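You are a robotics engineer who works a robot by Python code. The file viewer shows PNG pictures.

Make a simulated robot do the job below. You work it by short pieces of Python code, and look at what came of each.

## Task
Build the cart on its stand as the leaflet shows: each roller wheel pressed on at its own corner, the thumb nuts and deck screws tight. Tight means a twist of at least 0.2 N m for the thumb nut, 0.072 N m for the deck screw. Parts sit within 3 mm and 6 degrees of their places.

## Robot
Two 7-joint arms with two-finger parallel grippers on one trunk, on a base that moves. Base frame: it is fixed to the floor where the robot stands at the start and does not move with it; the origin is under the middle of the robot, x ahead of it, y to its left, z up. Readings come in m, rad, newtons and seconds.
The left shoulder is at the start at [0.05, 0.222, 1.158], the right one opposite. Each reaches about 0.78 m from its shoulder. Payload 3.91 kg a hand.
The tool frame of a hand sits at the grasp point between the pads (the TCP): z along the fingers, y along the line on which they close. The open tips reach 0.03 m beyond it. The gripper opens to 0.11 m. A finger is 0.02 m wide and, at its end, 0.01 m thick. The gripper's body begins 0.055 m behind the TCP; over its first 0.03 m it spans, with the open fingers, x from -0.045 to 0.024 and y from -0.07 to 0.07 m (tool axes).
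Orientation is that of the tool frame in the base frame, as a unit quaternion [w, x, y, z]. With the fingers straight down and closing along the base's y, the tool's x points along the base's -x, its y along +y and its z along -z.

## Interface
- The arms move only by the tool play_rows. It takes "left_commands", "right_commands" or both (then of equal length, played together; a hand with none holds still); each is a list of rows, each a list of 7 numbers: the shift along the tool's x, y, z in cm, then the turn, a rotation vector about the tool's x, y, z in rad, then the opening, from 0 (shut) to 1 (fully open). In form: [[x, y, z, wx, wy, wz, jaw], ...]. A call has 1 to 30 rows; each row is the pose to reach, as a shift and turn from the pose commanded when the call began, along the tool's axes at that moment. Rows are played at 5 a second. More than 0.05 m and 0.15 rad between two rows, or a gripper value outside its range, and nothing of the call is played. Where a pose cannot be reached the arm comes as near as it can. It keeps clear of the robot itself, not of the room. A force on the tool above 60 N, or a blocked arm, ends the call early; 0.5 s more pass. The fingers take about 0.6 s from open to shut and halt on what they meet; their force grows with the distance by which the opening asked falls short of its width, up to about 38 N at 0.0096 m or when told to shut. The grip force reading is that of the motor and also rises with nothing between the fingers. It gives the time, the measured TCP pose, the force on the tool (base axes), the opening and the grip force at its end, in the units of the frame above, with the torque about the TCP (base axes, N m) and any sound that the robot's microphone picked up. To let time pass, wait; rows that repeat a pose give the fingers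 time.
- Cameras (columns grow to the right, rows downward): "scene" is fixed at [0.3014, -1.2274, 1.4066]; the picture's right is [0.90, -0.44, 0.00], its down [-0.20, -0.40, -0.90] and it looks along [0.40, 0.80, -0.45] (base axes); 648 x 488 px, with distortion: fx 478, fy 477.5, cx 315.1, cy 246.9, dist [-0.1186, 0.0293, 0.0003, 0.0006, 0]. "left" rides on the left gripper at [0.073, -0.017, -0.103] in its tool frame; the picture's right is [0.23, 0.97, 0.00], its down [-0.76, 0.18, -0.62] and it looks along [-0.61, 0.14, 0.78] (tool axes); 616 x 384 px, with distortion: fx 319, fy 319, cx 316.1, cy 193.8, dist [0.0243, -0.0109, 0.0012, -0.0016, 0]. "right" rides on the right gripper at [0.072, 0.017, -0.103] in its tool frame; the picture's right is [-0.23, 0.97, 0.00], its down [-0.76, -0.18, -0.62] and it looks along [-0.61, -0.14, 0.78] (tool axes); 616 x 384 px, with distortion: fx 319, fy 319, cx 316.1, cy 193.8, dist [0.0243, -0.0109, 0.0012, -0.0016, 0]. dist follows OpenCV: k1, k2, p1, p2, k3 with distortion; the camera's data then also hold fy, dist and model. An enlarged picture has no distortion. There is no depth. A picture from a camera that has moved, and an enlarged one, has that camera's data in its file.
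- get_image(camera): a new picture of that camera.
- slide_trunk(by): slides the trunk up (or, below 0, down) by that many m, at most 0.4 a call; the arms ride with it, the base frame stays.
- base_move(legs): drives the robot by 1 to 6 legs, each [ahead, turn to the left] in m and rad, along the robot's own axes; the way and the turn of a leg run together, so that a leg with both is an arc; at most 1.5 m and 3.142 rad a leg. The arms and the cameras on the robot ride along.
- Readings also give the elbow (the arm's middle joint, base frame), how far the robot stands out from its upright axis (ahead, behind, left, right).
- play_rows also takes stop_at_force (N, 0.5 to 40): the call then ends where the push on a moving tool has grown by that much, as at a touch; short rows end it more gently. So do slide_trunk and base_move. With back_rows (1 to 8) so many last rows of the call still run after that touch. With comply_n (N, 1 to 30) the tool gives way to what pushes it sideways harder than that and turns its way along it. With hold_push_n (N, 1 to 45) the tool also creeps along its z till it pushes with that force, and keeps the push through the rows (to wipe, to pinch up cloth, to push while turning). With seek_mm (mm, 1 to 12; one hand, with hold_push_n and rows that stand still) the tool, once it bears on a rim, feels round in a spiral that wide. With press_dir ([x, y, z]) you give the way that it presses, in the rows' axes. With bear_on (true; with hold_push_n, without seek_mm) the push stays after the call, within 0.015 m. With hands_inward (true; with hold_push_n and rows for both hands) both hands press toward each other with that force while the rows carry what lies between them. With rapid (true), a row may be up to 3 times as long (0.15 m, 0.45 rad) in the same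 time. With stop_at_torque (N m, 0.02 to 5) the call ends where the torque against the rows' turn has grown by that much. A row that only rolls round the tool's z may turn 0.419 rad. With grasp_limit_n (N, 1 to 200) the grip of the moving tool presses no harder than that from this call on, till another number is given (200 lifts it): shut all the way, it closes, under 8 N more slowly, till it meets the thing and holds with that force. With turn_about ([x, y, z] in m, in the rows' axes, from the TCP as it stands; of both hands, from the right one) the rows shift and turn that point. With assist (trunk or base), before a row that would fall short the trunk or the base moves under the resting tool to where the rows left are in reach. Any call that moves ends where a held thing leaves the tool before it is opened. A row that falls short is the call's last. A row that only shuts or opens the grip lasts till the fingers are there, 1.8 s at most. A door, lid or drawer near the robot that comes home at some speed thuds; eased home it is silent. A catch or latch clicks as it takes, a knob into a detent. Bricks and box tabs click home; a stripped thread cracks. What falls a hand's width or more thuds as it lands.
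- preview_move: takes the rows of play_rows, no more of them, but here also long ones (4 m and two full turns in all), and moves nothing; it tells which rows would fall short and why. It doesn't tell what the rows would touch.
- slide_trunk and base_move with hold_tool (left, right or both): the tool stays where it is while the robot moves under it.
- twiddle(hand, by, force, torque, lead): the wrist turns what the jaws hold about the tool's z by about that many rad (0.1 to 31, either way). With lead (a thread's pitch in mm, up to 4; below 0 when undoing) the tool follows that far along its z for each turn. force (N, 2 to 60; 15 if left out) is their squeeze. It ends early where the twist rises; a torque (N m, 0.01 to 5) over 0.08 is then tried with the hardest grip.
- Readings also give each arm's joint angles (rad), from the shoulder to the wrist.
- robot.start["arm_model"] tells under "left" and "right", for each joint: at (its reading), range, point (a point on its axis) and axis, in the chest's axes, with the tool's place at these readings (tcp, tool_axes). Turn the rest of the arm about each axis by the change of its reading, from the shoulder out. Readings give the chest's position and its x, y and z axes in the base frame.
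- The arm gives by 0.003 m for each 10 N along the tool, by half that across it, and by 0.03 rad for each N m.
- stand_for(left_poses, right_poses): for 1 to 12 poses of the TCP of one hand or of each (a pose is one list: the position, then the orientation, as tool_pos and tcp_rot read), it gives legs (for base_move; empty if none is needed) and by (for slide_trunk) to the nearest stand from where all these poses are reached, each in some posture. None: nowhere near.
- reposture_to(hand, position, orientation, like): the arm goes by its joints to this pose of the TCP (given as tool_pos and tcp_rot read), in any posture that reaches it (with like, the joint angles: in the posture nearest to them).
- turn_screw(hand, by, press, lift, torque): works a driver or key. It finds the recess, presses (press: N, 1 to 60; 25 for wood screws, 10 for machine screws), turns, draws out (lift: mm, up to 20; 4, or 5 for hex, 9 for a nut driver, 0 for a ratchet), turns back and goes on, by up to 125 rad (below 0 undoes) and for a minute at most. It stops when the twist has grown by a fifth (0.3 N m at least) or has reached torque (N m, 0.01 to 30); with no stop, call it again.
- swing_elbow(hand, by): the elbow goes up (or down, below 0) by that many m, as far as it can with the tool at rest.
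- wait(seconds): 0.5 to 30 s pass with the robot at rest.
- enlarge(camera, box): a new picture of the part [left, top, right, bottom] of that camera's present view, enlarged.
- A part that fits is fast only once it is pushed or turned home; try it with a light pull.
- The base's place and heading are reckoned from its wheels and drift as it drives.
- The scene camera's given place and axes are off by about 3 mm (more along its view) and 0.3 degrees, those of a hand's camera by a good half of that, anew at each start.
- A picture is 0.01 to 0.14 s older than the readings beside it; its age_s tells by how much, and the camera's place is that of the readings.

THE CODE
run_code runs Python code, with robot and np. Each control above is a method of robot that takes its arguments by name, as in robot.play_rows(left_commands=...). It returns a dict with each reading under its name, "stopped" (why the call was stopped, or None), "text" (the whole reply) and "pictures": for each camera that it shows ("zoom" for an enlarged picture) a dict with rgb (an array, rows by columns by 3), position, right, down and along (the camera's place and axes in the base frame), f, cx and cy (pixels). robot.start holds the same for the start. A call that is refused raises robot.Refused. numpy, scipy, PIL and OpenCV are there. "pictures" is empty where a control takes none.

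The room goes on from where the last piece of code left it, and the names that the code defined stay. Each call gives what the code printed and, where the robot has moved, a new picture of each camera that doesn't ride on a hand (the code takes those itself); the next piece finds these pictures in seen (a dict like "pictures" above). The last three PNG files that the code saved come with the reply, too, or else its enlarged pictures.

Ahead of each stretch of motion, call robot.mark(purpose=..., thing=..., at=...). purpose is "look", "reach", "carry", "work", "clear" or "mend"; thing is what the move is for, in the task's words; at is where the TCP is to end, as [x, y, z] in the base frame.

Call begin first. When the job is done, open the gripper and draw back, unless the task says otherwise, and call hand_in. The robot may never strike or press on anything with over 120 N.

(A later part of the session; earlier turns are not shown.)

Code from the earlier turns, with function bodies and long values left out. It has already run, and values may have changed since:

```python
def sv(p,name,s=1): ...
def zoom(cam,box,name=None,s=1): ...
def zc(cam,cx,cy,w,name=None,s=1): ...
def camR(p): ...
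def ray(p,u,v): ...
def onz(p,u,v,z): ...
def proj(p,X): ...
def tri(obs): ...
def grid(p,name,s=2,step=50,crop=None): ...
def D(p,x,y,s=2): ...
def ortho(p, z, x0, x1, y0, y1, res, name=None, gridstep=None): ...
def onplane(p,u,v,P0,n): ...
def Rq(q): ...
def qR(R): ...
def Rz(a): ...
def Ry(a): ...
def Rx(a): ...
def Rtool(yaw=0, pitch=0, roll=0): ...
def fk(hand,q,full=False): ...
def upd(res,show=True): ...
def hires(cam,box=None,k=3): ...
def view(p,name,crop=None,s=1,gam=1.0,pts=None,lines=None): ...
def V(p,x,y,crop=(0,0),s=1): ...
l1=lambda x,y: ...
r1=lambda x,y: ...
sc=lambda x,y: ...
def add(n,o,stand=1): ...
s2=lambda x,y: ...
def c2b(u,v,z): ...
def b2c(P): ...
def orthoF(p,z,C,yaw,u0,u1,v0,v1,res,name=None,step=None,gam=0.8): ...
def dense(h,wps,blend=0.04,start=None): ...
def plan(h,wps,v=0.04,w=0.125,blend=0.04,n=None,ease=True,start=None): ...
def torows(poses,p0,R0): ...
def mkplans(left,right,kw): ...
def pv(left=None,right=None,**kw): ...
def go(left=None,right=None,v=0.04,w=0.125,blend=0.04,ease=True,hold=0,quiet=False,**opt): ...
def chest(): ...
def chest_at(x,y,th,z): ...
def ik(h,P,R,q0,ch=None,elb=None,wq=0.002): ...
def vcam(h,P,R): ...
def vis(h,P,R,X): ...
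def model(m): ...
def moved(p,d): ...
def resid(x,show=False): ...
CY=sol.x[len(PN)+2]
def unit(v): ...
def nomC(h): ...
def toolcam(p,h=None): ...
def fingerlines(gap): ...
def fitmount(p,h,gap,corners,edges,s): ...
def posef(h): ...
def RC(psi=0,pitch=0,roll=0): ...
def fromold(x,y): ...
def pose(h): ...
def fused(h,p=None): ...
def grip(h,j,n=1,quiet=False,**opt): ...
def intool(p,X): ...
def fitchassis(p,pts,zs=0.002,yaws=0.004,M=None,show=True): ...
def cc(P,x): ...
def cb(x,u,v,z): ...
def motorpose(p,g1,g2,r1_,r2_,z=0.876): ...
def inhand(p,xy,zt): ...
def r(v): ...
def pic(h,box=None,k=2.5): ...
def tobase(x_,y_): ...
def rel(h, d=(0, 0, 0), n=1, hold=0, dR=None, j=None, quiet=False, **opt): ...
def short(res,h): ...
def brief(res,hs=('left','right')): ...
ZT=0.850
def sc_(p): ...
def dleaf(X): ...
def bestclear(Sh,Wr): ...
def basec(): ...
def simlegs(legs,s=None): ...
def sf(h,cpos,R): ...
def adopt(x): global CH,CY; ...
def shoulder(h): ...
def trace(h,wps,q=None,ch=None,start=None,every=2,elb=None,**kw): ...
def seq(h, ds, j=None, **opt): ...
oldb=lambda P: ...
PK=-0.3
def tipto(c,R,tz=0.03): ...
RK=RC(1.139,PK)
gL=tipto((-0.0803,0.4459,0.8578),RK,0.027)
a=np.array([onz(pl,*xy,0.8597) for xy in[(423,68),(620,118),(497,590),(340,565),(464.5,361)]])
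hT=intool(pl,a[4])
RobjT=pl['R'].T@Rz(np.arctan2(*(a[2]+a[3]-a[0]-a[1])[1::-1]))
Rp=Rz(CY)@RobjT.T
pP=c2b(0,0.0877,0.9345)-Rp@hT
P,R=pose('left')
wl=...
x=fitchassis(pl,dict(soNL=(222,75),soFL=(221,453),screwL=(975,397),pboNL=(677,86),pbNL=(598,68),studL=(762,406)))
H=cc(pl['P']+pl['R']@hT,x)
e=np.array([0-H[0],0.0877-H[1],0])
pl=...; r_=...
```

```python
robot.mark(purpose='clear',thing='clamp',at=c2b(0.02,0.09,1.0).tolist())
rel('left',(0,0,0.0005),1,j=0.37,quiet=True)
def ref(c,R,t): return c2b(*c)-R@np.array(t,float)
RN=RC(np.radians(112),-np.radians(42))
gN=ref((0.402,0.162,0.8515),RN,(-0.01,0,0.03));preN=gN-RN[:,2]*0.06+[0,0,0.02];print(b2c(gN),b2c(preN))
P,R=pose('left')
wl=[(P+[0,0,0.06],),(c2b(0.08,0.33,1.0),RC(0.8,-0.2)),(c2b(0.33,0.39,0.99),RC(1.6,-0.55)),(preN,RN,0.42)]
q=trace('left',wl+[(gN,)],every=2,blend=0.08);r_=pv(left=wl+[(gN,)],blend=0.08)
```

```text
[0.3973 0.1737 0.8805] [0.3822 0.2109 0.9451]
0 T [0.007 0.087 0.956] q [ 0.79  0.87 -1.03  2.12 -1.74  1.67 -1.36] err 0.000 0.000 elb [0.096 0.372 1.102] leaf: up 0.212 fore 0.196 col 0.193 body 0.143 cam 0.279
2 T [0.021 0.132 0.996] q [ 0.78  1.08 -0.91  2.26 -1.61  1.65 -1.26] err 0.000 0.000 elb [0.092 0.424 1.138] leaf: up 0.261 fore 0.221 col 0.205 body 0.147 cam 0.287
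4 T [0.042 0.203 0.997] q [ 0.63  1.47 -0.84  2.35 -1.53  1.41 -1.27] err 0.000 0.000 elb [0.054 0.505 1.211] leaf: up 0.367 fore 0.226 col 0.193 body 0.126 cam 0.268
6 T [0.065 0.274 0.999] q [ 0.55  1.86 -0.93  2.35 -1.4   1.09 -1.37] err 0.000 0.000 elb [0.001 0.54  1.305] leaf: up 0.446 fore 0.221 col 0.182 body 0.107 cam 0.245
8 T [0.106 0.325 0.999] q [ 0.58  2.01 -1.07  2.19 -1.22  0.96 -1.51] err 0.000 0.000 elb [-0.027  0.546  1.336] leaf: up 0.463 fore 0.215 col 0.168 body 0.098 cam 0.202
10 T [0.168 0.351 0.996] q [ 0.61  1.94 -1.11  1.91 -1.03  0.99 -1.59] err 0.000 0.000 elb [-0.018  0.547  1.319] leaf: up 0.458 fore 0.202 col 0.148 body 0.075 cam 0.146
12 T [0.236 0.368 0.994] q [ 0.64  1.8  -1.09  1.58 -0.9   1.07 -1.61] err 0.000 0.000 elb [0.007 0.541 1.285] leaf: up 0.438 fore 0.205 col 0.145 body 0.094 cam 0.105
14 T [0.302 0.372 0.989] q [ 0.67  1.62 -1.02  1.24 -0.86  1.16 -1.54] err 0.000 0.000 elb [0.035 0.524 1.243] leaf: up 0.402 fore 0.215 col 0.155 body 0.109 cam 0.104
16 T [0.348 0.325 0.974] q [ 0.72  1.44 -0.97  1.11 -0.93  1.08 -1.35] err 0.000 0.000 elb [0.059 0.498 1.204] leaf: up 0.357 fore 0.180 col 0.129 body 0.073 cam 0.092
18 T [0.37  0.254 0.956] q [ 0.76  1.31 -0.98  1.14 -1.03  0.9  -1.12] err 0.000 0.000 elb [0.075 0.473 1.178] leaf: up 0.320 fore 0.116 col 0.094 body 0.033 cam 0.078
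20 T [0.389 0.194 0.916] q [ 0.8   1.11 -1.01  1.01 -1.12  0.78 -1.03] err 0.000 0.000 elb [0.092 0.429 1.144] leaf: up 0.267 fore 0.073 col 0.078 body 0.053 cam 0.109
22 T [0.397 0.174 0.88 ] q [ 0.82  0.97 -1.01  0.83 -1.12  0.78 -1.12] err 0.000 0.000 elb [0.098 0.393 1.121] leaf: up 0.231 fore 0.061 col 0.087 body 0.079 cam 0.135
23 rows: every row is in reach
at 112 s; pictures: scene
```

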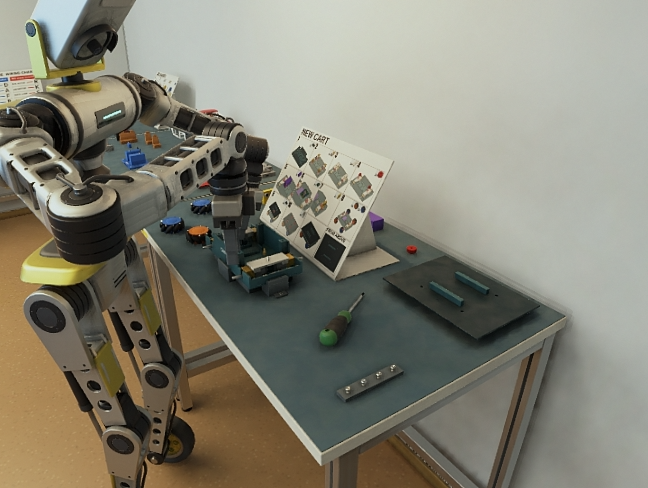

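```python
RN=RC(np.radians(108),-np.radians(48))
gN=ref((0.402,0.162,0.8515),RN,(-0.01,0,0.03));preN=gN-RN[:,2]*0.06+[0,0,0.005];print(b2c(gN),b2c(preN))
wl=[(P+[0,0,0.06],),(c2b(0.08,0.35,0.99),RC(0.8,-0.25)),(c2b(0.37,0.39,0.955),RC(1.75,-0.75)),(preN,RN,0.42)]
q=trace('left',wl+[(gN,)],every=2,blend=0.06);r_=pv(left=wl+[(gN,)],blend=0.06)
if 'short' not in r_['text']:
    robot.mark(purpose='reach',thing='thumb nut',at=gN.tolist())
    go(left=wl[:2]+[(c2b(0.365,0.34,0.947),RC(1.8,-0.78),0.42)],blend=0.06)
    pl=pic('left',[0,0,616,250],2);view(pl,'b.png',None,1,0.8)
```

```text
[0.3972 0.1768 0.879 ] [0.3834 0.2192 0.9242]
0 T [0.007 0.087 0.956] q [ 0.79  0.87 -1.03  2.12 -1.73  1.67 -1.36] err 0.000 0.000 elb [0.096 0.372 1.102] leaf: up 0.212 fore 0.196 col 0.193 body 0.143 cam 0.279
2 T [0.02  0.133 0.994] q [ 0.77  1.09 -0.91  2.26 -1.6   1.64 -1.28] err 0.000 0.000 elb [0.091 0.426 1.138] leaf: up 0.263 fore 0.221 col 0.204 body 0.147 cam 0.286
4 T [0.041 0.207 0.992] q [ 0.6   1.5  -0.84  2.34 -1.51  1.37 -1.32] err 0.000 0.000 elb [0.051 0.508 1.215] leaf: up 0.373 fore 0.221 col 0.191 body 0.124 cam 0.266
6 T [0.061 0.281 0.991] q [ 0.52  1.89 -0.96  2.33 -1.35  1.04 -1.47] err 0.000 0.000 elb [-0.002  0.54   1.312] leaf: up 0.449 fore 0.217 col 0.180 body 0.105 cam 0.243
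8 T [0.095 0.341 0.988] q [ 0.55  2.05 -1.14  2.18 -1.15  0.9  -1.66] err 0.000 0.000 elb [-0.032  0.546  1.345] leaf: up 0.466 fore 0.224 col 0.178 body 0.109 cam 0.208
10 T [0.155 0.36  0.981] q [ 0.61  1.96 -1.2   1.9  -0.94  0.93 -1.76] err 0.000 0.000 elb [-0.021  0.548  1.321] leaf: up 0.459 fore 0.214 col 0.158 body 0.083 cam 0.156
12 T [0.22  0.369 0.973] q [ 0.65  1.81 -1.22  1.59 -0.77  0.99 -1.79] err 0.000 0.000 elb [0.003 0.543 1.285] leaf: up 0.441 fore 0.215 col 0.151 body 0.091 cam 0.118
14 T [0.285 0.378 0.965] q [ 0.68  1.64 -1.2   1.25 -0.65  1.08 -1.78] err 0.000 0.000 elb [0.03  0.528 1.245] leaf: up 0.408 fore 0.232 col 0.166 body 0.112 cam 0.120
16 T [0.349 0.378 0.956] q [ 0.75  1.42 -1.14  0.86 -0.61  1.18 -1.71] err 0.000 0.000 elb [0.061 0.495 1.198] leaf: up 0.351 fore 0.245 col 0.187 body 0.134 cam 0.149
18 T [0.376 0.313 0.941] q [ 0.79  1.31 -1.13  0.87 -0.64  1.02 -1.56] err 0.000 0.000 elb [0.075 0.472 1.177] leaf: up 0.319 fore 0.192 col 0.151 body 0.087 cam 0.121
20 T [0.382 0.238 0.927] q [ 0.83  1.22 -1.16  0.97 -0.71  0.82 -1.4 ] err 0.000 0.000 elb [0.085 0.452 1.163] leaf: up 0.294 fore 0.126 col 0.113 body 0.050 cam 0.097
22 T [0.394 0.186 0.889] q [ 0.86  1.01 -1.17  0.79 -0.74  0.78 -1.42] err 0.000 0.000 elb [0.099 0.402 1.132] leaf: up 0.240 fore 0.084 col 0.105 body 0.074 cam 0.126
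23 T [0.397 0.177 0.879] q [ 0.87  0.96 -1.17  0.72 -0.74  0.79 -1.45] err 0.000 0.000 elb [0.102 0.388 1.124] leaf: up 0.227 fore 0.076 col 0.106 body 0.081 cam 0.134
24 rows: every row is in reach
t 117.1 stops so far: 2
   left c [0.3636 0.3403 0.9465] z [ 0.1535 -0.685  -0.7122] F(uvz) [ 1.  -0.1 -0.9] T [-0.002 -0.02  -0.02 ] gap 0.0458 0.2 []
      q [0.754, 1.372, -1.147, 0.89, -0.581, 1.054, -1.604] elb [0.0669 0.4881 1.1886]
left fused [0.9376 0.1204 0.9467] c [0.3634 0.3411 0.9467] sd [0.6133 1.0943 0.2635] (503, 1229, 3)
at 117 s; pictures: scene, b.png
```

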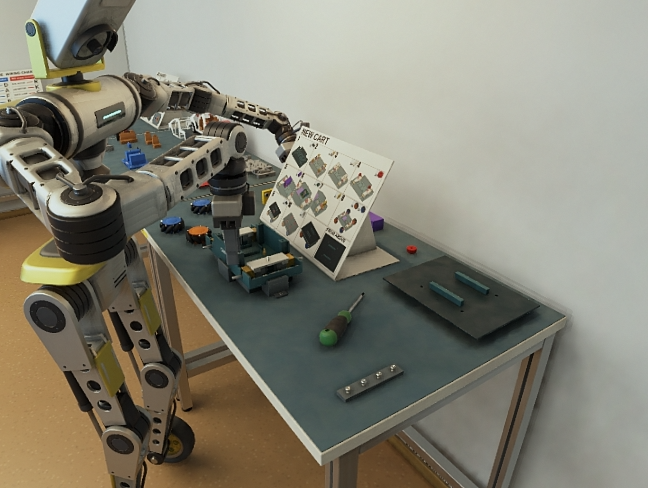

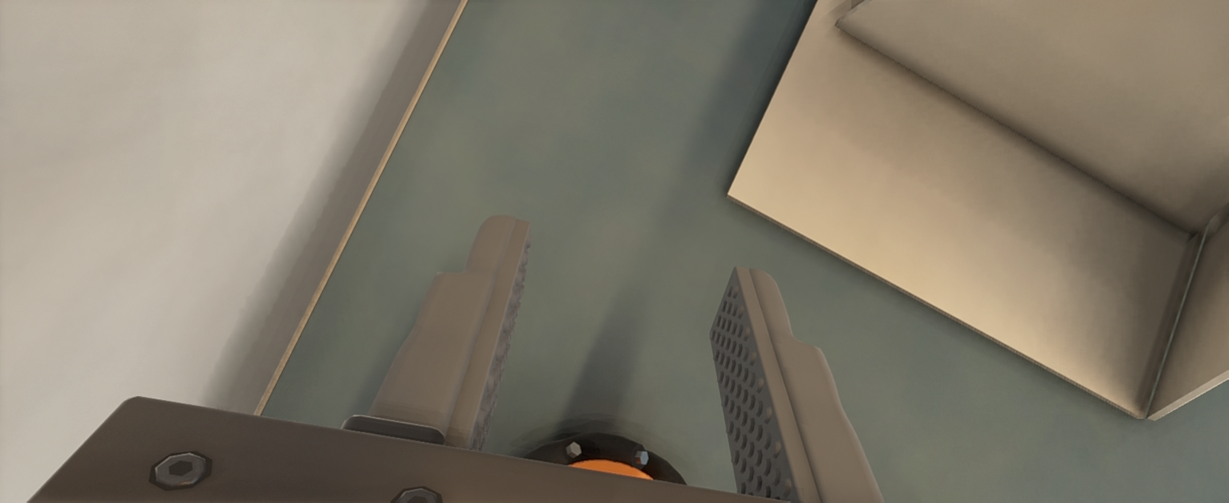

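```python
print('rib',b2c(onz(pl,837,24,0.852)),b2c(onz(pl,1190,235,0.852)),'base',b2c(onz(pl,728,194,0.852)),b2c(onz(pl,1145,418,0.852)),'back',b2c(onz(pl,462,0,ZT)),b2c(onz(pl,256,414,ZT)))
rb=b2c(onz(pl,837,24,0.852))
if rb[0]<0.345 and rb[1]<0.2:
    go(left=[(preN,RN,0.42)],v=0.03)
    pl=pic('left',[100,0,500,250],2.5);view(pl,'b.png',None,1,0.8)
```

```text
rib [0.3284 0.1689 0.852 ] [0.1558 0.1789 0.852 ] base [0.3428 0.2519 0.852 ] [0.1528 0.2606 0.852 ] back [0.4569 0.2286 0.85  ] [0.4562 0.3877 0.85  ]
t 118.7 stops so far: 2
   left c [0.3849 0.2186 0.9214] z [ 0.2341 -0.7079 -0.6663] F(uvz) [ 0.5  0.6 -0.6] T [0.002 0.02  0.   ] gap 0.0458 0.0 []
      q [0.834, 1.18, -1.162, 0.972, -0.726, 0.775, -1.372] elb [0.0892 0.4416 1.1576]
left fused [0.972  0.0014 0.9219] c [0.3846 0.2191 0.9219] sd [0.4084 0.6362 0.9671] (628, 1001, 3)
at 119 s; pictures: scene, b.png
```

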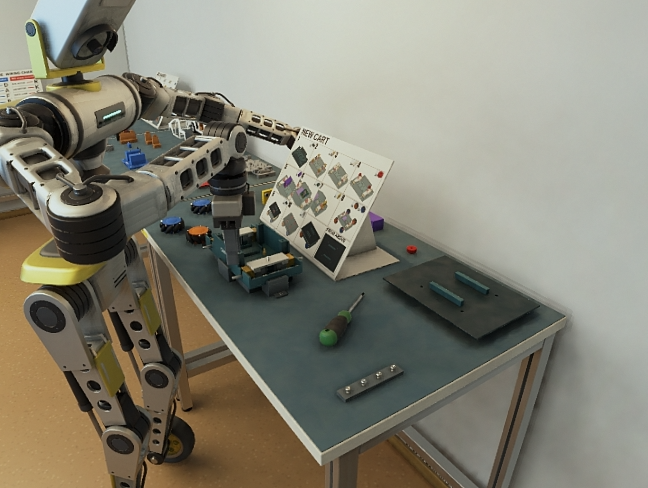

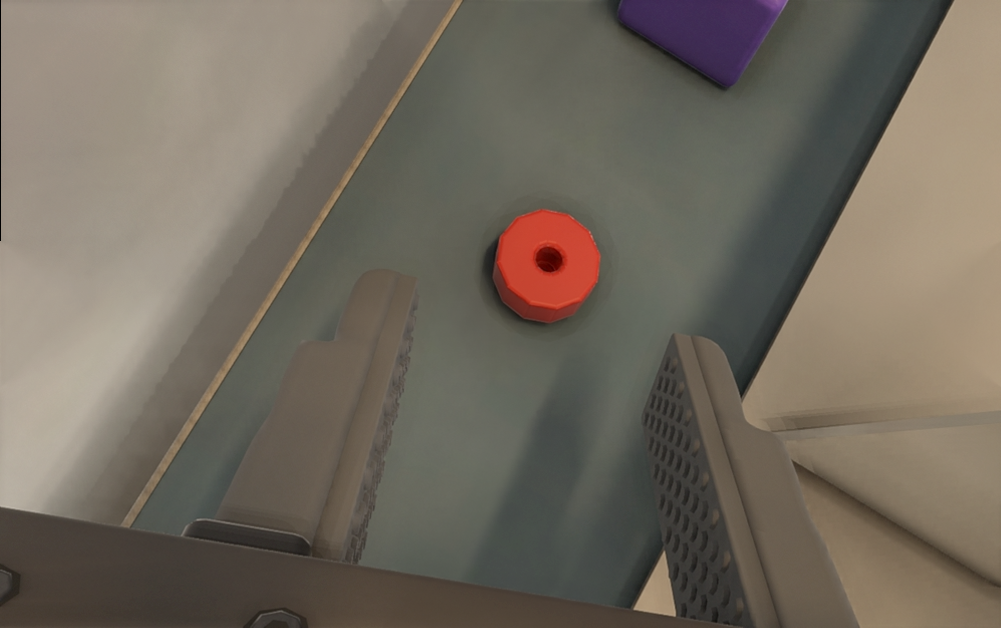

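```python
for z in(0.859,0.860,0.862):
    c=onz(pl,549,259,z);print(z,b2c(c),[round(np.linalg.norm(onz(pl,*xy,z)-c),4) for xy in[(546,209),(601,264),(497,250),(550,309)]],np.linalg.norm((onz(pl,548,323,ZT)-c)[:2]))
print('bat',b2c(onz(pl,618,22,ZT)),b2c(onz(pl,729,89,ZT)))
n2=b2c(onz(pl,549,259,0.860))
gN=ref((n2[0],n2[1],0.8520),RN,(-0.01,0,0.03))
go(left=[(gN-RN[:,2]*0.02+[0,0,0.003],RN,0.36),(gN,)],v=0.015,stop_at_force=None) if False else go(left=[(gN-RN[:,2]*0.02+[0,0,0.003],RN,0.38),(gN,)],v=0.015)
grip('left',0)
pl=pic('left',[200,40,450,250],2.5);view(pl,'b.png',None,1,0.8)
```

```text
0.859 [0.4007 0.1589 0.859 ] [np.float64(0.0133), np.float64(0.0133), np.float64(0.0131), np.float64(0.0131)] 0.013354437220082229
0.86 [0.4006 0.1594 0.86  ] [np.float64(0.0132), np.float64(0.0132), np.float64(0.013), np.float64(0.013)] 0.012907812707228062
0.862 [0.4005 0.1604 0.862 ] [np.float64(0.0131), np.float64(0.0131), np.float64(0.0129), np.float64(0.0128)] 0.012027840095381657
bat [0.4161 0.0816 0.85  ] [0.3799 0.082  0.85  ]
t 120.5 stops so far: 2
   left c [0.3964 0.1724 0.881 ] z [ 0.2309 -0.7083 -0.6671] F(uvz) [ 0.7 -0.6 -0.4] T [0.032 0.017 0.02 ] gap 0.0424 0.0 []
      q [0.866, 0.963, -1.162, 0.738, -0.759, 0.782, -1.428] elb [0.1016 0.3918 1.1257]
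t 121.4 stops so far: 2
   left c [0.3964 0.1723 0.881 ] z [ 0.2309 -0.7083 -0.6671] F(uvz) [-0.3  0.   0.6] T [-0.031 -0.007 -0.02 ] gap 0.0235 38.3 [('left_mean force', [0.03, 0.25, -0.12]), ('right_mean force', [-0.07, -0.15, -0.05])]
      q [0.866, 0.963, -1.162, 0.738, -0.759, 0.782, -1.428] elb [0.1016 0.3918 1.1257]
left fused [ 0.9886 -0.0438  0.8815] c [0.3962 0.1723 0.8815] sd [0.1989 0.0962 0.6734] (526, 625, 3)
at 121 s; pictures: scene, b.png
```

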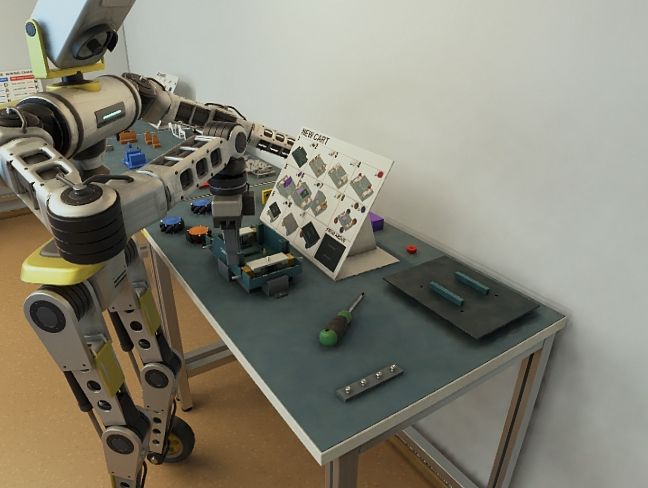

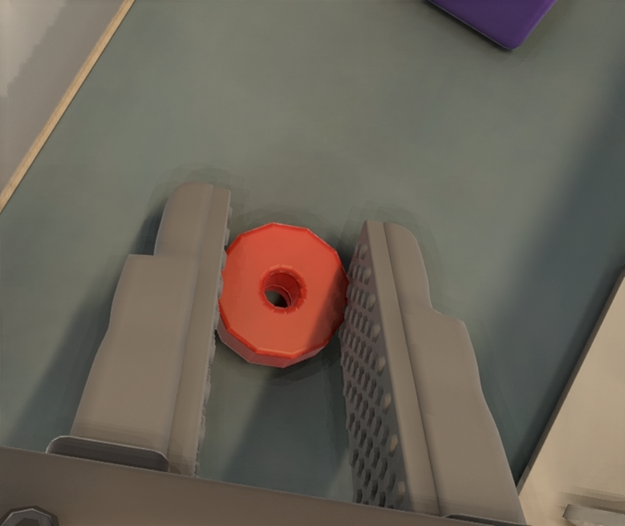

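```python
nT=intool(pl,onz(pl,284,290,0.860));print('nut top in tool',nT,[round(np.linalg.norm(onz(pl,*xy,0.86)-onz(pl,284,290,0.86)),4) for xy in[(276,223),(283,359),(349,277),(219,310)]])
P,R=pose('left')
Rs=Rz(np.radians(90-108))@R; spot=(0.055,0.21)
pS=ref(spot+(0.860,),Rs,nT)
wl=[(P-R[:,2]*0.06+[0,0,.006],),(c2b(0.365,0.39,0.95),Rz(-0.1)@R),(c2b(0.10,0.36,0.965),Rs),(pS+[0,0,0.04],),(pS+[0,0,0.006],)]
q=trace('left',wl,every=2,blend=0.05);r_=pv(left=wl,blend=0.05)
```

```text
nut top in tool [-0.0059  0.0003  0.0256] [np.float64(0.0132), np.float64(0.0132), np.float64(0.013), np.float64(0.013)]
0 T [0.392 0.187 0.897] q [ 0.85  1.05 -1.16  0.85 -0.76  0.77 -1.39] err 0.000 0.000 elb [0.098 0.411 1.137] leaf: up 0.249 fore 0.085 col 0.100 body 0.067 cam 0.120
2 T [0.379 0.253 0.932] q [ 0.78  1.25 -1.12  0.98 -0.67  0.85 -1.44] err 0.000 0.000 elb [0.08  0.461 1.167] leaf: up 0.304 fore 0.140 col 0.118 body 0.056 cam 0.095
4 T [0.371 0.33  0.942] q [ 0.7   1.33 -1.08  0.85 -0.53  1.04 -1.64] err 0.000 0.000 elb [0.069 0.48  1.178] leaf: up 0.329 fore 0.213 col 0.163 body 0.099 cam 0.135
6 T [0.328 0.385 0.952] q [ 0.49  1.51 -1.07  0.96 -0.3   1.09 -1.84] err 0.000 0.000 elb [0.046 0.513 1.212] leaf: up 0.378 fore 0.267 col 0.193 body 0.130 cam 0.167
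8 T [0.25  0.377 0.957] q [ 0.35  1.77 -1.21  1.39  0.02  0.91 -2.09] err 0.000 0.000 elb [0.02  0.533 1.278] leaf: up 0.427 fore 0.265 col 0.175 body 0.092 cam 0.155
10 T [0.172 0.368 0.961] q [ 0.38  1.93 -1.39  1.71  0.16  0.81 -2.32] err 0.000 0.000 elb [-0.003  0.538  1.322] leaf: up 0.452 fore 0.276 col 0.180 body 0.088 cam 0.172
12 T [0.1   0.342 0.959] q [ 0.42  2.02 -1.52  1.99  0.21  0.67 -2.49] err 0.000 0.000 elb [-0.021  0.541  1.341] leaf: up 0.462 fore 0.281 col 0.190 body 0.090 cam 0.193
14 T [0.071 0.273 0.937] q [ 0.45  1.91 -1.5   2.16  0.24  0.38 -2.52] err 0.000 0.000 elb [-0.005  0.543  1.311] leaf: up 0.451 fore 0.239 col 0.159 body 0.081 cam 0.175
16 T [0.055 0.225 0.901] q [ 0.57  1.71 -1.61  2.17  0.34  0.17 -2.65] err 0.000 0.000 elb [0.017 0.538 1.257] leaf: up 0.424 fore 0.207 col 0.141 body 0.072 cam 0.165
17 T [0.055 0.225 0.887] q [ 0.63  1.67 -1.69  2.13  0.42  0.18 -2.74] err 0.000 0.000 elb [0.021 0.535 1.246] leaf: up 0.417 fore 0.201 col 0.134 body 0.066 cam 0.158
18 rows: every row is in reach
at 121 s; pictures: scene
```

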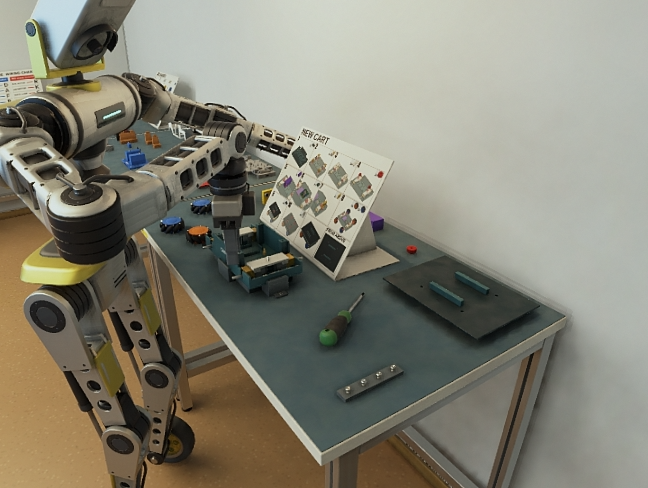

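```python
Rs=Rz(np.radians(7))@R; spot=(0.065,0.205)
pS=ref(spot+(0.860,),Rs,nT)
wl=[(P-R[:,2]*0.06+[0,0,.006],),(c2b(0.365,0.39,0.95),R),(c2b(0.09,0.36,0.965),Rs),(pS+[0,0,0.04],),(pS+[0,0,0.006],)]
q=trace('left',wl,every=2,blend=0.05);r_=pv(left=wl,blend=0.05)
print([b2c(pS+Rs@[a,b,-.055]).round(3) for a in(-.045,) for b in(-.06,.06)])
```

```text
0 T [0.391 0.187 0.897] q [ 0.85  1.05 -1.16  0.85 -0.76  0.77 -1.39] err 0.000 0.000 elb [0.098 0.411 1.137] leaf: up 0.249 fore 0.086 col 0.100 body 0.067 cam 0.119
2 T [0.378 0.254 0.933] q [ 0.77  1.27 -1.12  1.   -0.66  0.82 -1.43] err 0.000 0.000 elb [0.078 0.464 1.169] leaf: up 0.308 fore 0.140 col 0.118 body 0.055 cam 0.095
4 T [0.371 0.333 0.943] q [ 0.66  1.38 -1.08  0.93 -0.49  0.95 -1.61] err 0.000 0.000 elb [0.063 0.489 1.185] leaf: up 0.341 fore 0.214 col 0.162 body 0.097 cam 0.136
6 T [0.324 0.385 0.952] q [ 0.41  1.61 -1.11  1.14 -0.13  0.88 -1.83] err 0.000 0.000 elb [0.036 0.524 1.236] leaf: up 0.400 fore 0.262 col 0.188 body 0.127 cam 0.167
8 T [0.244 0.377 0.957] q [ 0.39  1.86 -1.33  1.59  0.26  0.66 -2.14] err 0.000 0.000 elb [0.007 0.537 1.301] leaf: up 0.442 fore 0.266 col 0.172 body 0.087 cam 0.160
10 T [0.165 0.368 0.961] q [ 0.54  2.02 -1.59  1.92  0.48  0.52 -2.44] err 0.000 0.000 elb [-0.032  0.55   1.334] leaf: up 0.464 fore 0.289 col 0.186 body 0.093 cam 0.184
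12 T [0.093 0.342 0.959] q [ 0.76  2.13 -1.86  2.2   0.62  0.35 -2.72] err 0.000 0.000 elb [-0.074  0.566  1.336] leaf: up 0.470 fore 0.309 col 0.206 body 0.101 cam 0.211
14 T [0.07  0.269 0.937] q [ 1.35  2.08 -2.28  2.35  0.75 -0.05 -2.97] err 0.000 0.000 elb [-0.094  0.588  1.254] leaf: up 0.468 fore 0.272 col 0.176 body 0.077 cam 0.189
16 T [0.059 0.219 0.901] q [ 1.5   1.77 -2.56  2.33 -0.65 -0.33 -1.52] err 0.000 0.000 elb [-0.014  0.558  1.226] leaf: up 0.436 fore 0.242 col 0.157 body 0.067 cam 0.175
17 T [0.059 0.219 0.887] q [ 1.43  1.68 -2.56  2.29 -0.84 -0.4  -1.3 ] err 0.000 0.000 elb [0.008 0.544 1.225] leaf: up 0.420 fore 0.236 col 0.150 body 0.062 cam 0.168
18 rows: every row is in reach
[array([0.083, 0.309, 0.885]), array([-0.025,  0.258,  0.885])]
at 121 s; pictures: scene
```

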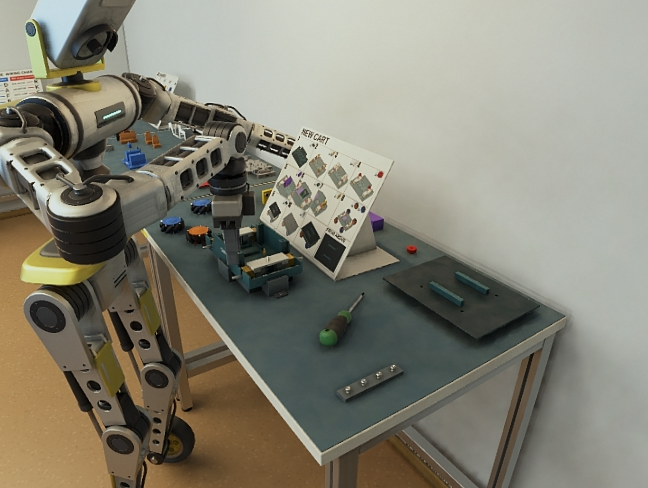

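```python
Rs=Rz(np.radians(70-108))@R; spot=(0.045,0.20)
pS=ref(spot+(0.860,),Rs,nT)
wl=[(P-R[:,2]*0.06+[0,0,.006],),(c2b(0.365,0.39,0.95),R),(c2b(0.09,0.35,0.965),Rz(0.1)@Rs),(pS+[0,0,0.04],Rs),(pS+[0,0,0.007],)]
q=trace('left',wl,every=3,blend=0.05);r_=pv(left=wl,blend=0.05)
if 'short' not in r_['text'] and q[5]>0.35 and q[6]>-2.85:
    robot.mark(purpose='carry',thing='thumb nut',at=pS.tolist())
    go(left=wl,blend=0.05,v=0.035)
    pl=pic('left',[200,40,450,250],2.5);view(pl,'b.png',None,1,0.8)
```

```text
0 T [0.391 0.187 0.897] q [ 0.85  1.05 -1.16  0.85 -0.76  0.77 -1.39] err 0.000 0.000 elb [0.098 0.411 1.137] leaf: up 0.249 fore 0.085 col 0.100 body 0.067 cam 0.119
3 T [0.375 0.294 0.938] q [ 0.71  1.33 -1.1   0.98 -0.58  0.88 -1.52] err 0.000 0.000 elb [0.07  0.479 1.177] leaf: up 0.327 fore 0.176 col 0.137 body 0.073 cam 0.110
6 T [0.324 0.384 0.952] q [ 0.46  1.55 -1.09  1.04 -0.23  1.01 -1.84] err 0.000 0.000 elb [0.041 0.518 1.223] leaf: up 0.388 fore 0.265 col 0.189 body 0.126 cam 0.165
9 T [0.206 0.367 0.959] q [ 0.37  1.83 -1.28  1.53  0.01  0.92 -2.19] err 0.000 0.000 elb [0.012 0.535 1.296] leaf: up 0.438 fore 0.262 col 0.169 body 0.088 cam 0.154
12 T [0.093 0.335 0.959] q [ 0.36  1.98 -1.39  1.92 -0.03  0.8  -2.41] err 0.000 0.000 elb [-0.008  0.537  1.333] leaf: up 0.456 fore 0.258 col 0.179 body 0.091 cam 0.186
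15 T [0.054 0.228 0.926] q [ 0.19  1.75 -1.11  2.1  -0.34  0.47 -2.09] err 0.000 0.000 elb [0.027 0.527 1.277] leaf: up 0.420 fore 0.181 col 0.138 body 0.061 cam 0.170
17 T [0.05  0.214 0.888] q [ 0.13  1.61 -1.07  2.02 -0.47  0.43 -2.02] err 0.000 0.000 elb [0.035 0.524 1.235] leaf: up 0.399 fore 0.160 col 0.120 body 0.043 cam 0.154
18 rows: every row is in reach
t 126.0 stops so far: 2
   left c [0.0511 0.2179 0.8864] z [-0.2534 -0.6998 -0.6679] F(uvz) [0.3 0.3 0.4] T [-0.031 -0.007  0.02 ] gap 0.0235 38.5 []
      q [0.302, 1.618, -1.237, 2.026, -0.473, 0.438, -2.018] elb [0.0342 0.5266 1.233 ]
left fused [ 0.6397 -0.0363  0.8867] c [0.0502 0.2179 0.8867] sd [1.373  0.3239 0.9583] (526, 625, 3)
at 126 s; pictures: scene, b.png
```

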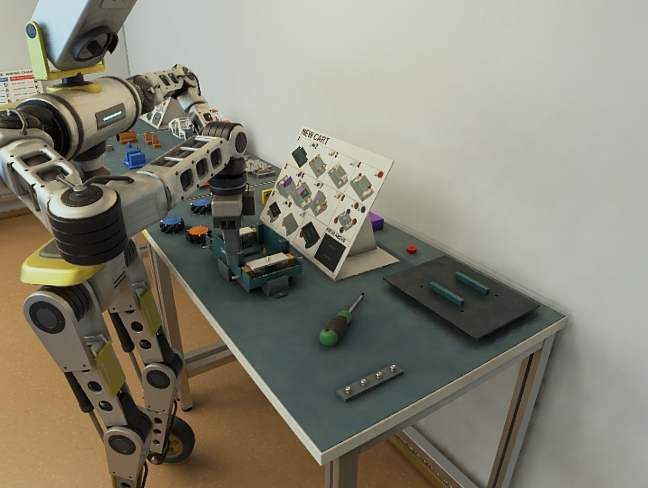

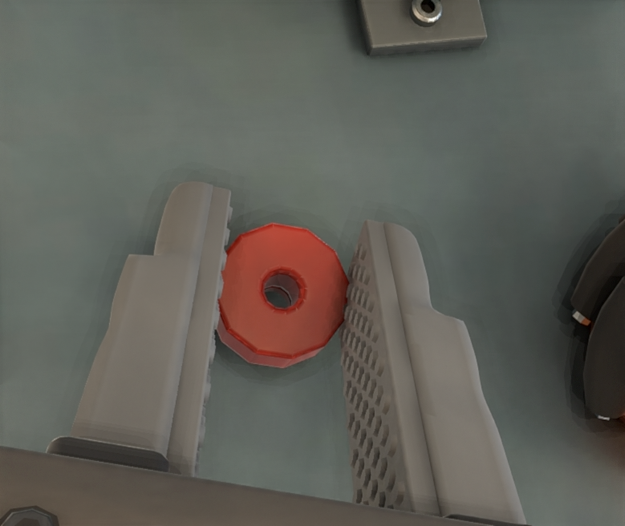

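```python
r_=seq('left',[(0,0,-z) for z in(0.002,0.004,0.006,0.0075)],stop_at_force=3)
P,R=pose('left');nb=P+R@nT;print(b2c(nb))
robot.mark(purpose='reach',thing='thumb nut',at=[nb[0],nb[1],0.8825])
grip('left',0.36,quiet=True)
RV=RC(np.radians(70))
go(left=[(np.array([nb[0],nb[1],0.897])+Rz(CY)@[0.002,0.005,0],RC(np.radians(70),-0.4)),(np.array([nb[0],nb[1],0.893]),RV)],blend=0.003)
pl=pic('left',[200,40,450,250],3);view(pl,'b.png',None,1,0.8)
```

```text
t 127.1 stops so far: 2
   left c [0.0512 0.2173 0.8799] z [-0.2554 -0.6994 -0.6676] F(uvz) [-0.   0.8  1.1] T [-0.013 -0.029 -0.02 ] gap 0.0235 38.2 []
[0.0457 0.2033 0.8584]
t 130.0 stops so far: 2
   left c [0.0454 0.2027 0.8933] z [ 0.0037  0.0013 -1.    ] F(uvz) [-0.4 -0.3  0.6] T [ 0.009 -0.011 -0.02 ] gap 0.0397 0.0 []
      q [0.464, 1.281, -1.031, 2.316, -2.145, 1.374, -0.23] elb [0.0605 0.4838 1.1533]
left fused [ 0.6364 -0.0517  0.8939] c [0.0452 0.2029 0.8939] sd [0.3142 0.2642 0.9551] (632, 750, 3)
at 130 s; pictures: scene, b.png
```

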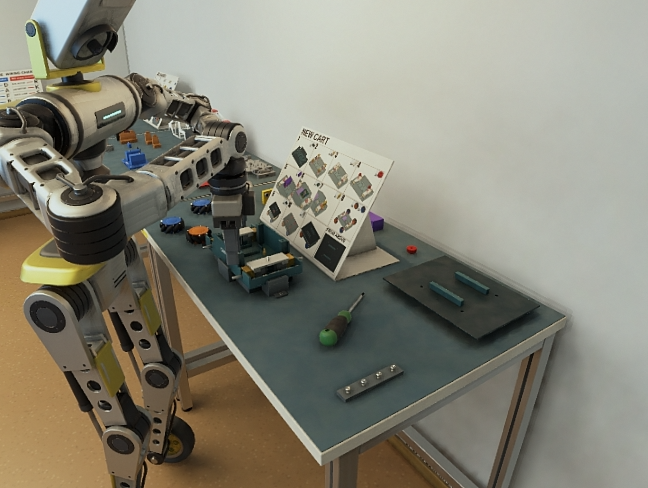

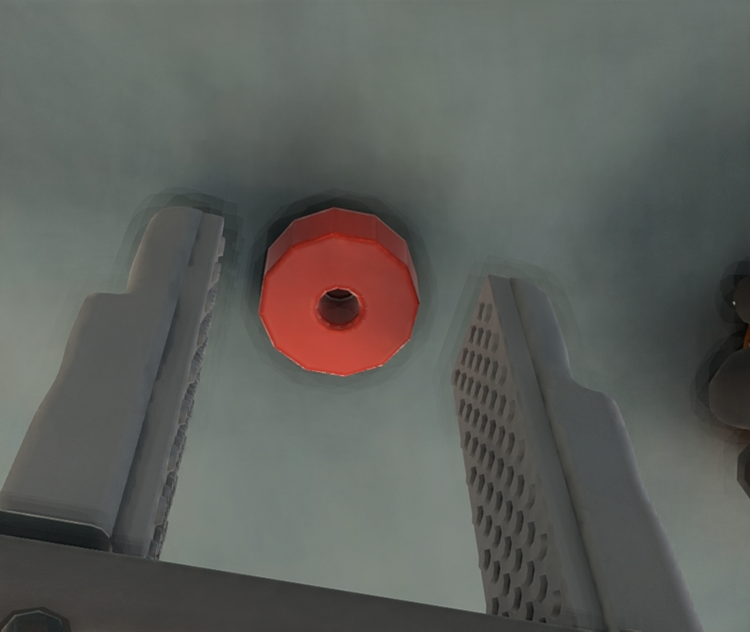

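```python
for z in(0.859,0.860,0.861,0.862):
    vs=np.array([onz(pl,*xy,z) for xy in[(259,313),(420,304),(345,377),(332,233)]]);c=vs.mean(0)
    print(z,intool(pl,c),intool(pl,onz(pl,340,308,z)),np.linalg.norm(vs-c,axis=1),np.linalg.norm((onz(pl,334,208,ZT)-c)[:2]),'vertex angle',np.degrees(np.arctan2(*intool(pl,vs[1])[1::-1]-intool(pl,c)[1::-1])))
```

```text
0.859 [-0.0043 -0.0004  0.0349] [-0.0041 -0.0003  0.0349] [0.0132 0.0132 0.0134 0.0133] 0.013462651775184655 vertex angle 73.05043003539843
0.86 [-0.0037 -0.0005  0.0339] [-0.0036 -0.0004  0.0339] [0.0131 0.0131 0.0133 0.0132] 0.01289864059078751 vertex angle 73.0504300353984
0.861 [-0.0032 -0.0006  0.0329] [-0.003  -0.0005  0.0329] [0.013  0.013  0.0132 0.0132] 0.012334845251116692 vertex angle 73.05043003539843
0.862 [-0.0026 -0.0008  0.0319] [-0.0025 -0.0006  0.0319] [0.0129 0.013  0.0131 0.0131] 0.011771296770362084 vertex angle 73.05043003539843
at 130 s; pictures: none, as the robot has not moved
```

```python
P,R=pose('left');d=Rz(-CY)@(R@np.array([-0.0032,-0.0003,0]))
r_=seq('left',[d*0.7+[0,0,-0.005],d+[0,0,0.8825-P[2]]])
grip('left',0)
pl=pic('left',[200,40,450,250],3);view(pl,'a.png',None,1,0.8)
P,R=pose('left')
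robot.mark(purpose='carry',thing='thumb nut',at=c2b(0,0.0877,0.955).tolist())
go(left=[(P+[0,0,0.085],),(c2b(0,0.0877,0.975),),(c2b(0,0.0877,0.963),)],blend=0.02,v=0.03)
pl2=pic('left',[60,0,520,250],3);view(pl2,'b.png',None,1,0.8)
```

```text
t 130.9 stops so far: 2
   left c [0.0464 0.2054 0.8821] z [ 0.0031 -0.0017 -1.    ] F(uvz) [ 0.2 -0.5  0.6] T [0.041 0.006 0.   ] gap 0.0397 0.0 []
t 131.4 stops so far: 2
   left c [0.0465 0.2054 0.8818] z [-0.0049  0.0045 -1.    ] F(uvz) [-0.4  0.2  0.3] T [0.   0.   0.03] gap 0.0236 38.2 [('left_mean force', [-0.12, 0.04, -0.08]), ('right_mean force', [-0.26, -0.05, -0.26])]
      q [0.445, 1.274, -1.044, 2.285, -2.161, 1.346, -0.246] elb [0.0581 0.4831 1.1491]
left fused [ 0.6369 -0.0489  0.8825] c [0.0461 0.2057 0.8825] sd [0.6882 0.2852 1.2376] (632, 750, 3)
t 133.7 stops so far: 2
   left c [0.0008 0.0889 0.9624] z [ 0.0026  0.0026 -1.    ] F(uvz) [-1.   0.6  0.3] T [-0.044 -0.035  0.01 ] gap 0.0236 38.1 []
      q [0.866, 0.829, -1.159, 2.302, -2.009, 1.768, 0.091] elb [0.1047 0.3553 1.1033]
left fused [ 0.6041 -0.1694  0.9625] c [0.0003 0.0895 0.9625] sd [0.8331 0.8048 0.6908] (753, 1380, 3)
at 134 s; pictures: scene, a.png, b.png
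```

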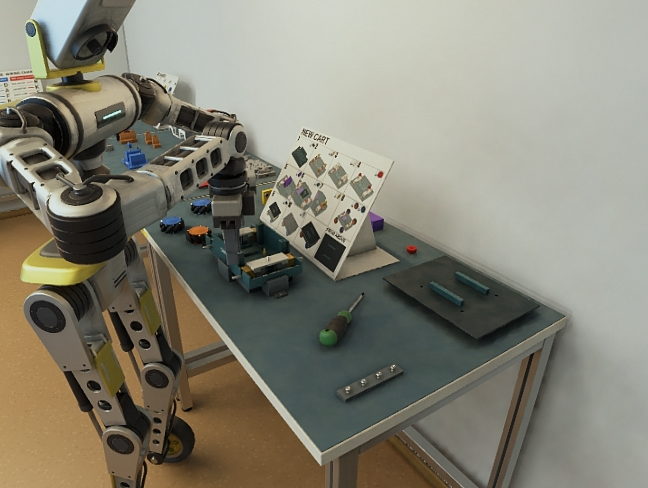

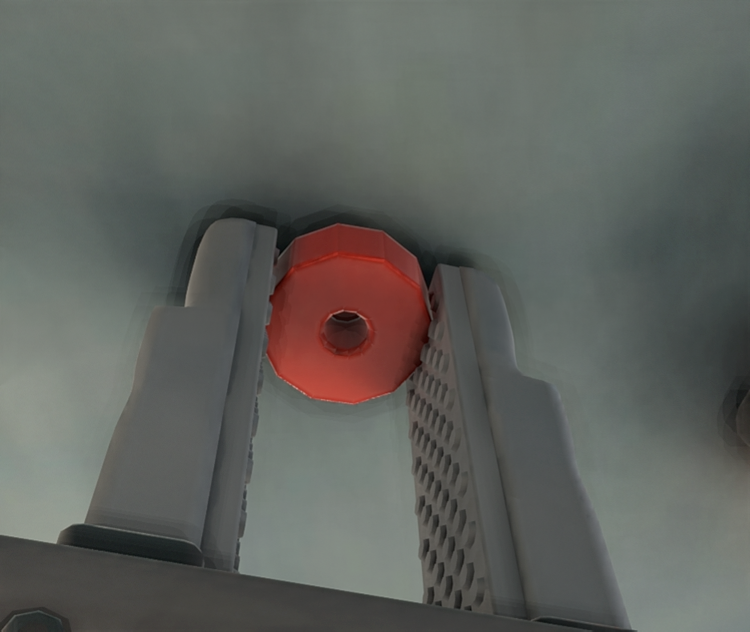

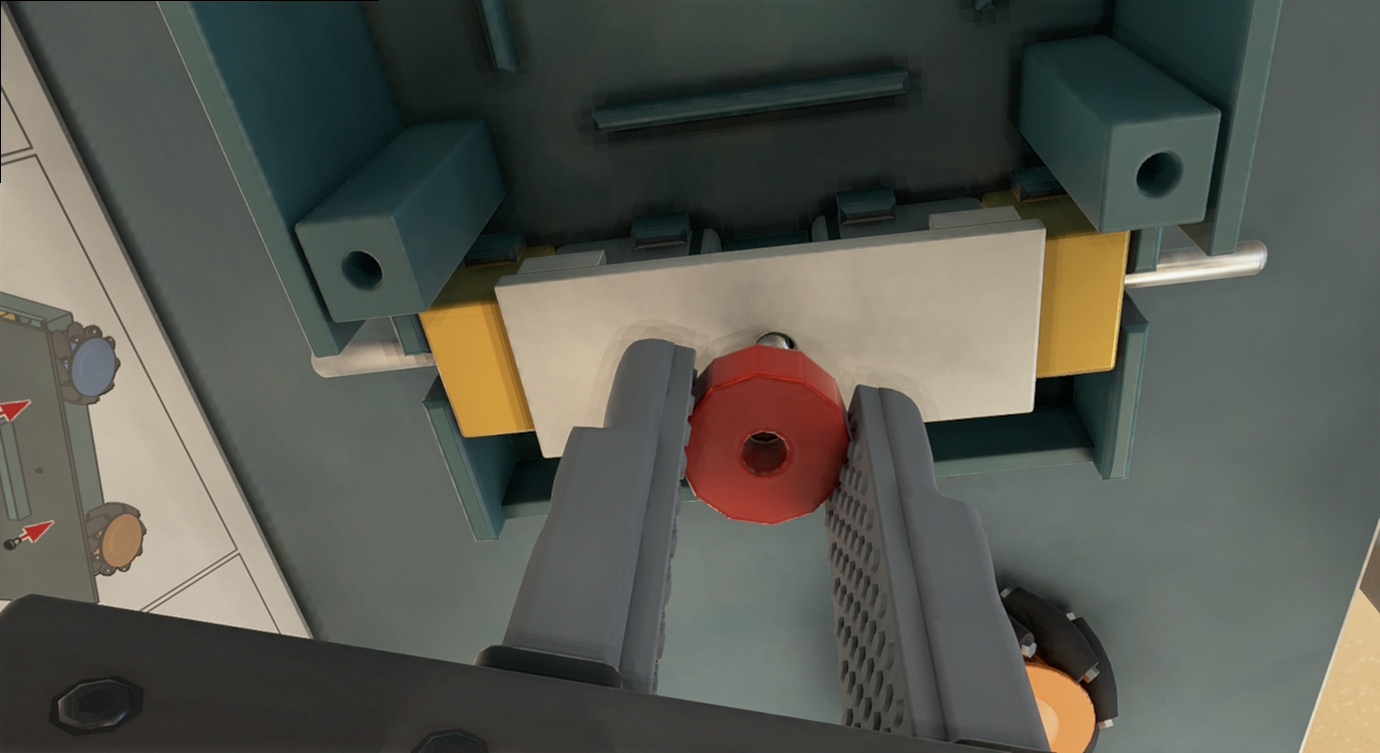

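```python
x=fitchassis(pl2,dict(postFL=(361,269),postNL=(1159,173),pbFL=(484,118),pboFL=(505,195),pbNL=(1024,45)))
print('TCP',cc(pl2['P'],x))
for zt in(0.0215,0.0225,0.0235):
    vs=np.array([inhand(pl2,xy,zt) for xy in[(684,456),(851,444),(771,525),(757,374)]]);c=vs.mean(0);print(zt,c,np.linalg.norm(vs-c,axis=1),'bottom c',cc(pl2['P']+pl2['R']@(c+[0,0,.01]),x))
print('clamp',[cc(onz(pl2,*xy,0.9112+x[2]),x) for xy in[(495,287),(1046,230),(1033,412),(543,458)]],'stud base edge',cc(onz(pl2,776,333,0.9112+x[2]),x))
print('shaft tips',cc(onz(pl2,314,364,0.895+x[2]),x),cc(onz(pl2,1265,256,0.895+x[2]),x))
zt_=zc('scene',272,258,30,'c.png',1.2)
```

```text
chassis offset (u,v,z) mm [-0.4744  0.0712 -1.2985] yaw 0.0051 res [ 1.2  0.7 -0.7  0.4 -1.3 -0.4 -1.  -1.2  1.6  0.2 -0.6  1.3]
TCP [0.0012 0.0894 0.9638]
0.0215 [-0.0003  0.      0.0215] [0.0123 0.0128 0.0134 0.0128] bottom c [0.0014 0.0898 0.9323]
0.0225 [-0.0009  0.0002  0.0225] [0.0124 0.0129 0.0135 0.0129] bottom c [0.0015 0.0904 0.9313]
0.0235 [-0.0015  0.0003  0.0235] [0.0125 0.013  0.0136 0.013 ] bottom c [0.0015 0.091  0.9303]
clamp [array([0.0447, 0.0714, 0.9112]), array([-0.0458,  0.0728,  0.9112]), array([-0.0455,  0.1057,  0.9112]), array([0.0455, 0.1046, 0.9112])] stud base edge [-0.0009  0.0851  0.9112]
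shaft tips [0.0896 0.088  0.895 ] [-0.0891  0.0881  0.895 ]
at 134 s; pictures: c.png
```

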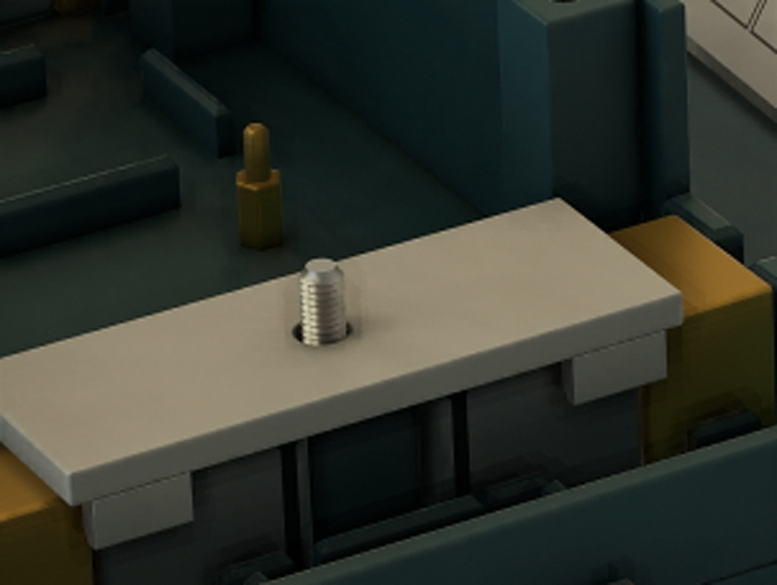

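```python
r_=seq('left',[(-0.0008,-0.001,-0.0025),(-0.0012,-0.0015,-0.005)])
pl2=pic('left',[140,0,480,220],3);view(pl2,'b.png',None,1,0.8)
print(cc(pl2['P']+pl2['R']@[-0.0009,0.0002,0.0325],x))
```

```text
t 134.3 stops so far: 2
   left c [-0.0009  0.0876  0.9571] z [ 0.0029  0.0032 -1.    ] F(uvz) [-0.5 -0.8  0.1] T [-0.024 -0.038 -0.02 ] gap 0.0236 37.6 []
left fused [ 0.6028 -0.1708  0.9575] c [-0.0011  0.0882  0.9575] sd [0.5162 0.8258 0.6332] (663, 1023, 3)
[0.     0.0891 0.9263]
at 134 s; pictures: scene, b.png
```

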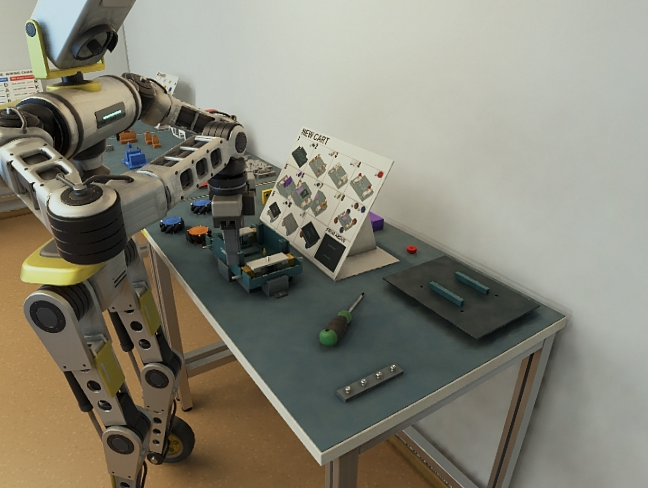

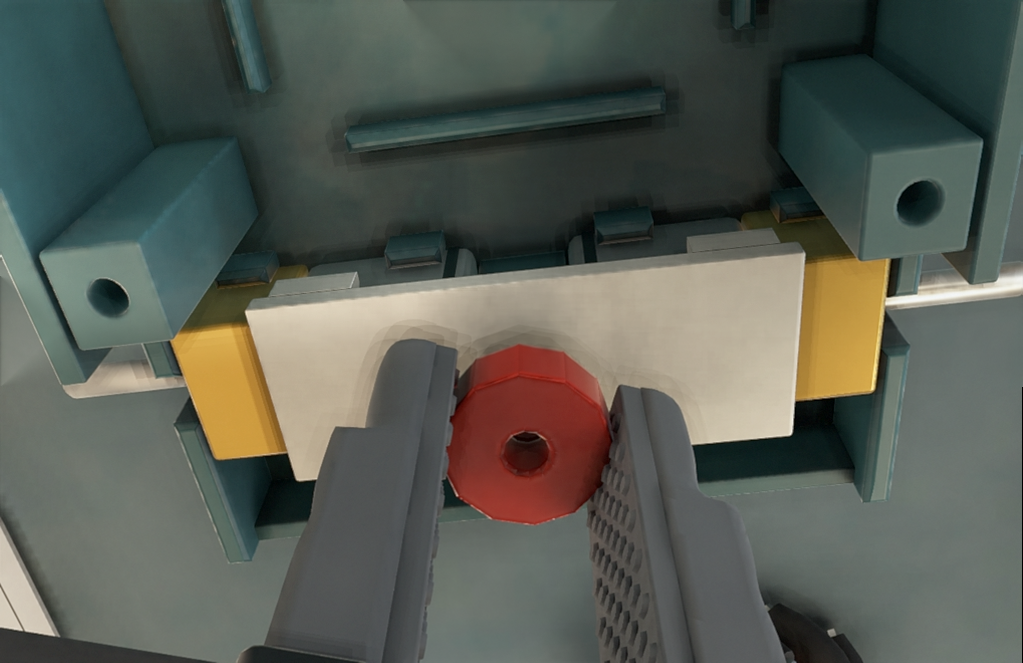

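```python
x=fitchassis(pl2,dict(postFL=(108,297),postNL=(920,202),pbFL=(236,138),pboFL=(258,214),pbNL=(782,65)))
B=cc(pl2['P']+pl2['R']@[-0.0009,0.0002,0.0325],x);cl=np.mean([cc(onz(pl2,*xy,0.9112+x[2]),x) for xy in[(245,310),(806,253),(794,437),(296,481)]],0);print(B,cl)
e=np.array([-0.0002-B[0],0.0880-B[1],0]);print(e)
robot.mark(purpose='work',thing='thumb nut',at=c2b(0,0.088,0.943).tolist())
r_=seq('left',[e*0.6+[0,0,-z] for z in np.linspace(0.0012,0.009,7)],stop_at_force=5)
print(cc(pose('left')[0]+pose('left')[1]@[-0.0009,0.0002,0.0325],x))
```

```text
chassis offset (u,v,z) mm [-0.554   0.8173 -1.7907] yaw 0.0047 res [ 1.3  0.6 -1.2  0.2 -1.3 -0.6 -1.3 -0.7  2.3  0.2 -0.9  1.2]
[0.0001 0.0884 0.9268] [-0.0003  0.0887  0.9112]
[-0.0003 -0.0004  0.    ]
t 135.7 stops so far: 2 | stopped in row 4 (left hand): the force on the tool changed by as much as was asked; the commanded pose now lies on the row's line, as far along as the tool got
   left c [-0.0009  0.0868  0.9544] z [ 0.0027  0.0043 -1.    ] F(uvz) [-0.3 -0.5  0.2] T [-0.036  0.034  0.   ] gap 0.0234 37.7 []
[0.0003 0.0871 0.9236]
at 136 s; pictures: scene
```

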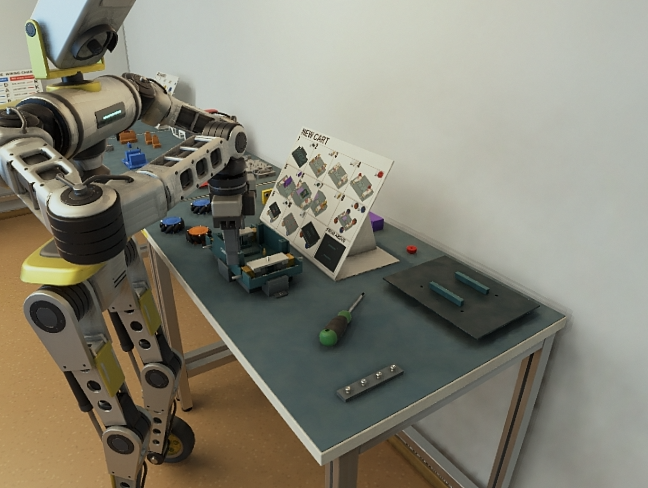

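```python
r_=robot.play_rows(left_commands=[[0,0,0,0,0,0,0]]*4,hold_push_n=4);upd(r_,False);short(r_,'left')
pl2=pic('left',[140,0,480,220],3);view(pl2,'b.png',None,1,0.8)
print(cc(pl2['P']+pl2['R']@[-0.0009,0.0002,0.0325],x))
```

```text
t 136.6 stops so far: 2
   left c [-0.0008  0.0867  0.9544] z [ 0.0043  0.003  -1.    ] F(uvz) [-0.5  1.1  4. ] T [0.021 0.008 0.02 ] gap 0.0234 38.4 [('left_mean force', [-0.08, 0.36, 3.95]), ('right_mean force', [-0.04, -0.02, 0.13])]
left fused [ 0.603  -0.1719  0.9549] c [-0.001   0.0871  0.9549] sd [0.6045 0.4277 0.9264] (663, 1023, 3)
[0.0002 0.0873 0.9242]
at 137 s; pictures: scene, b.png
```

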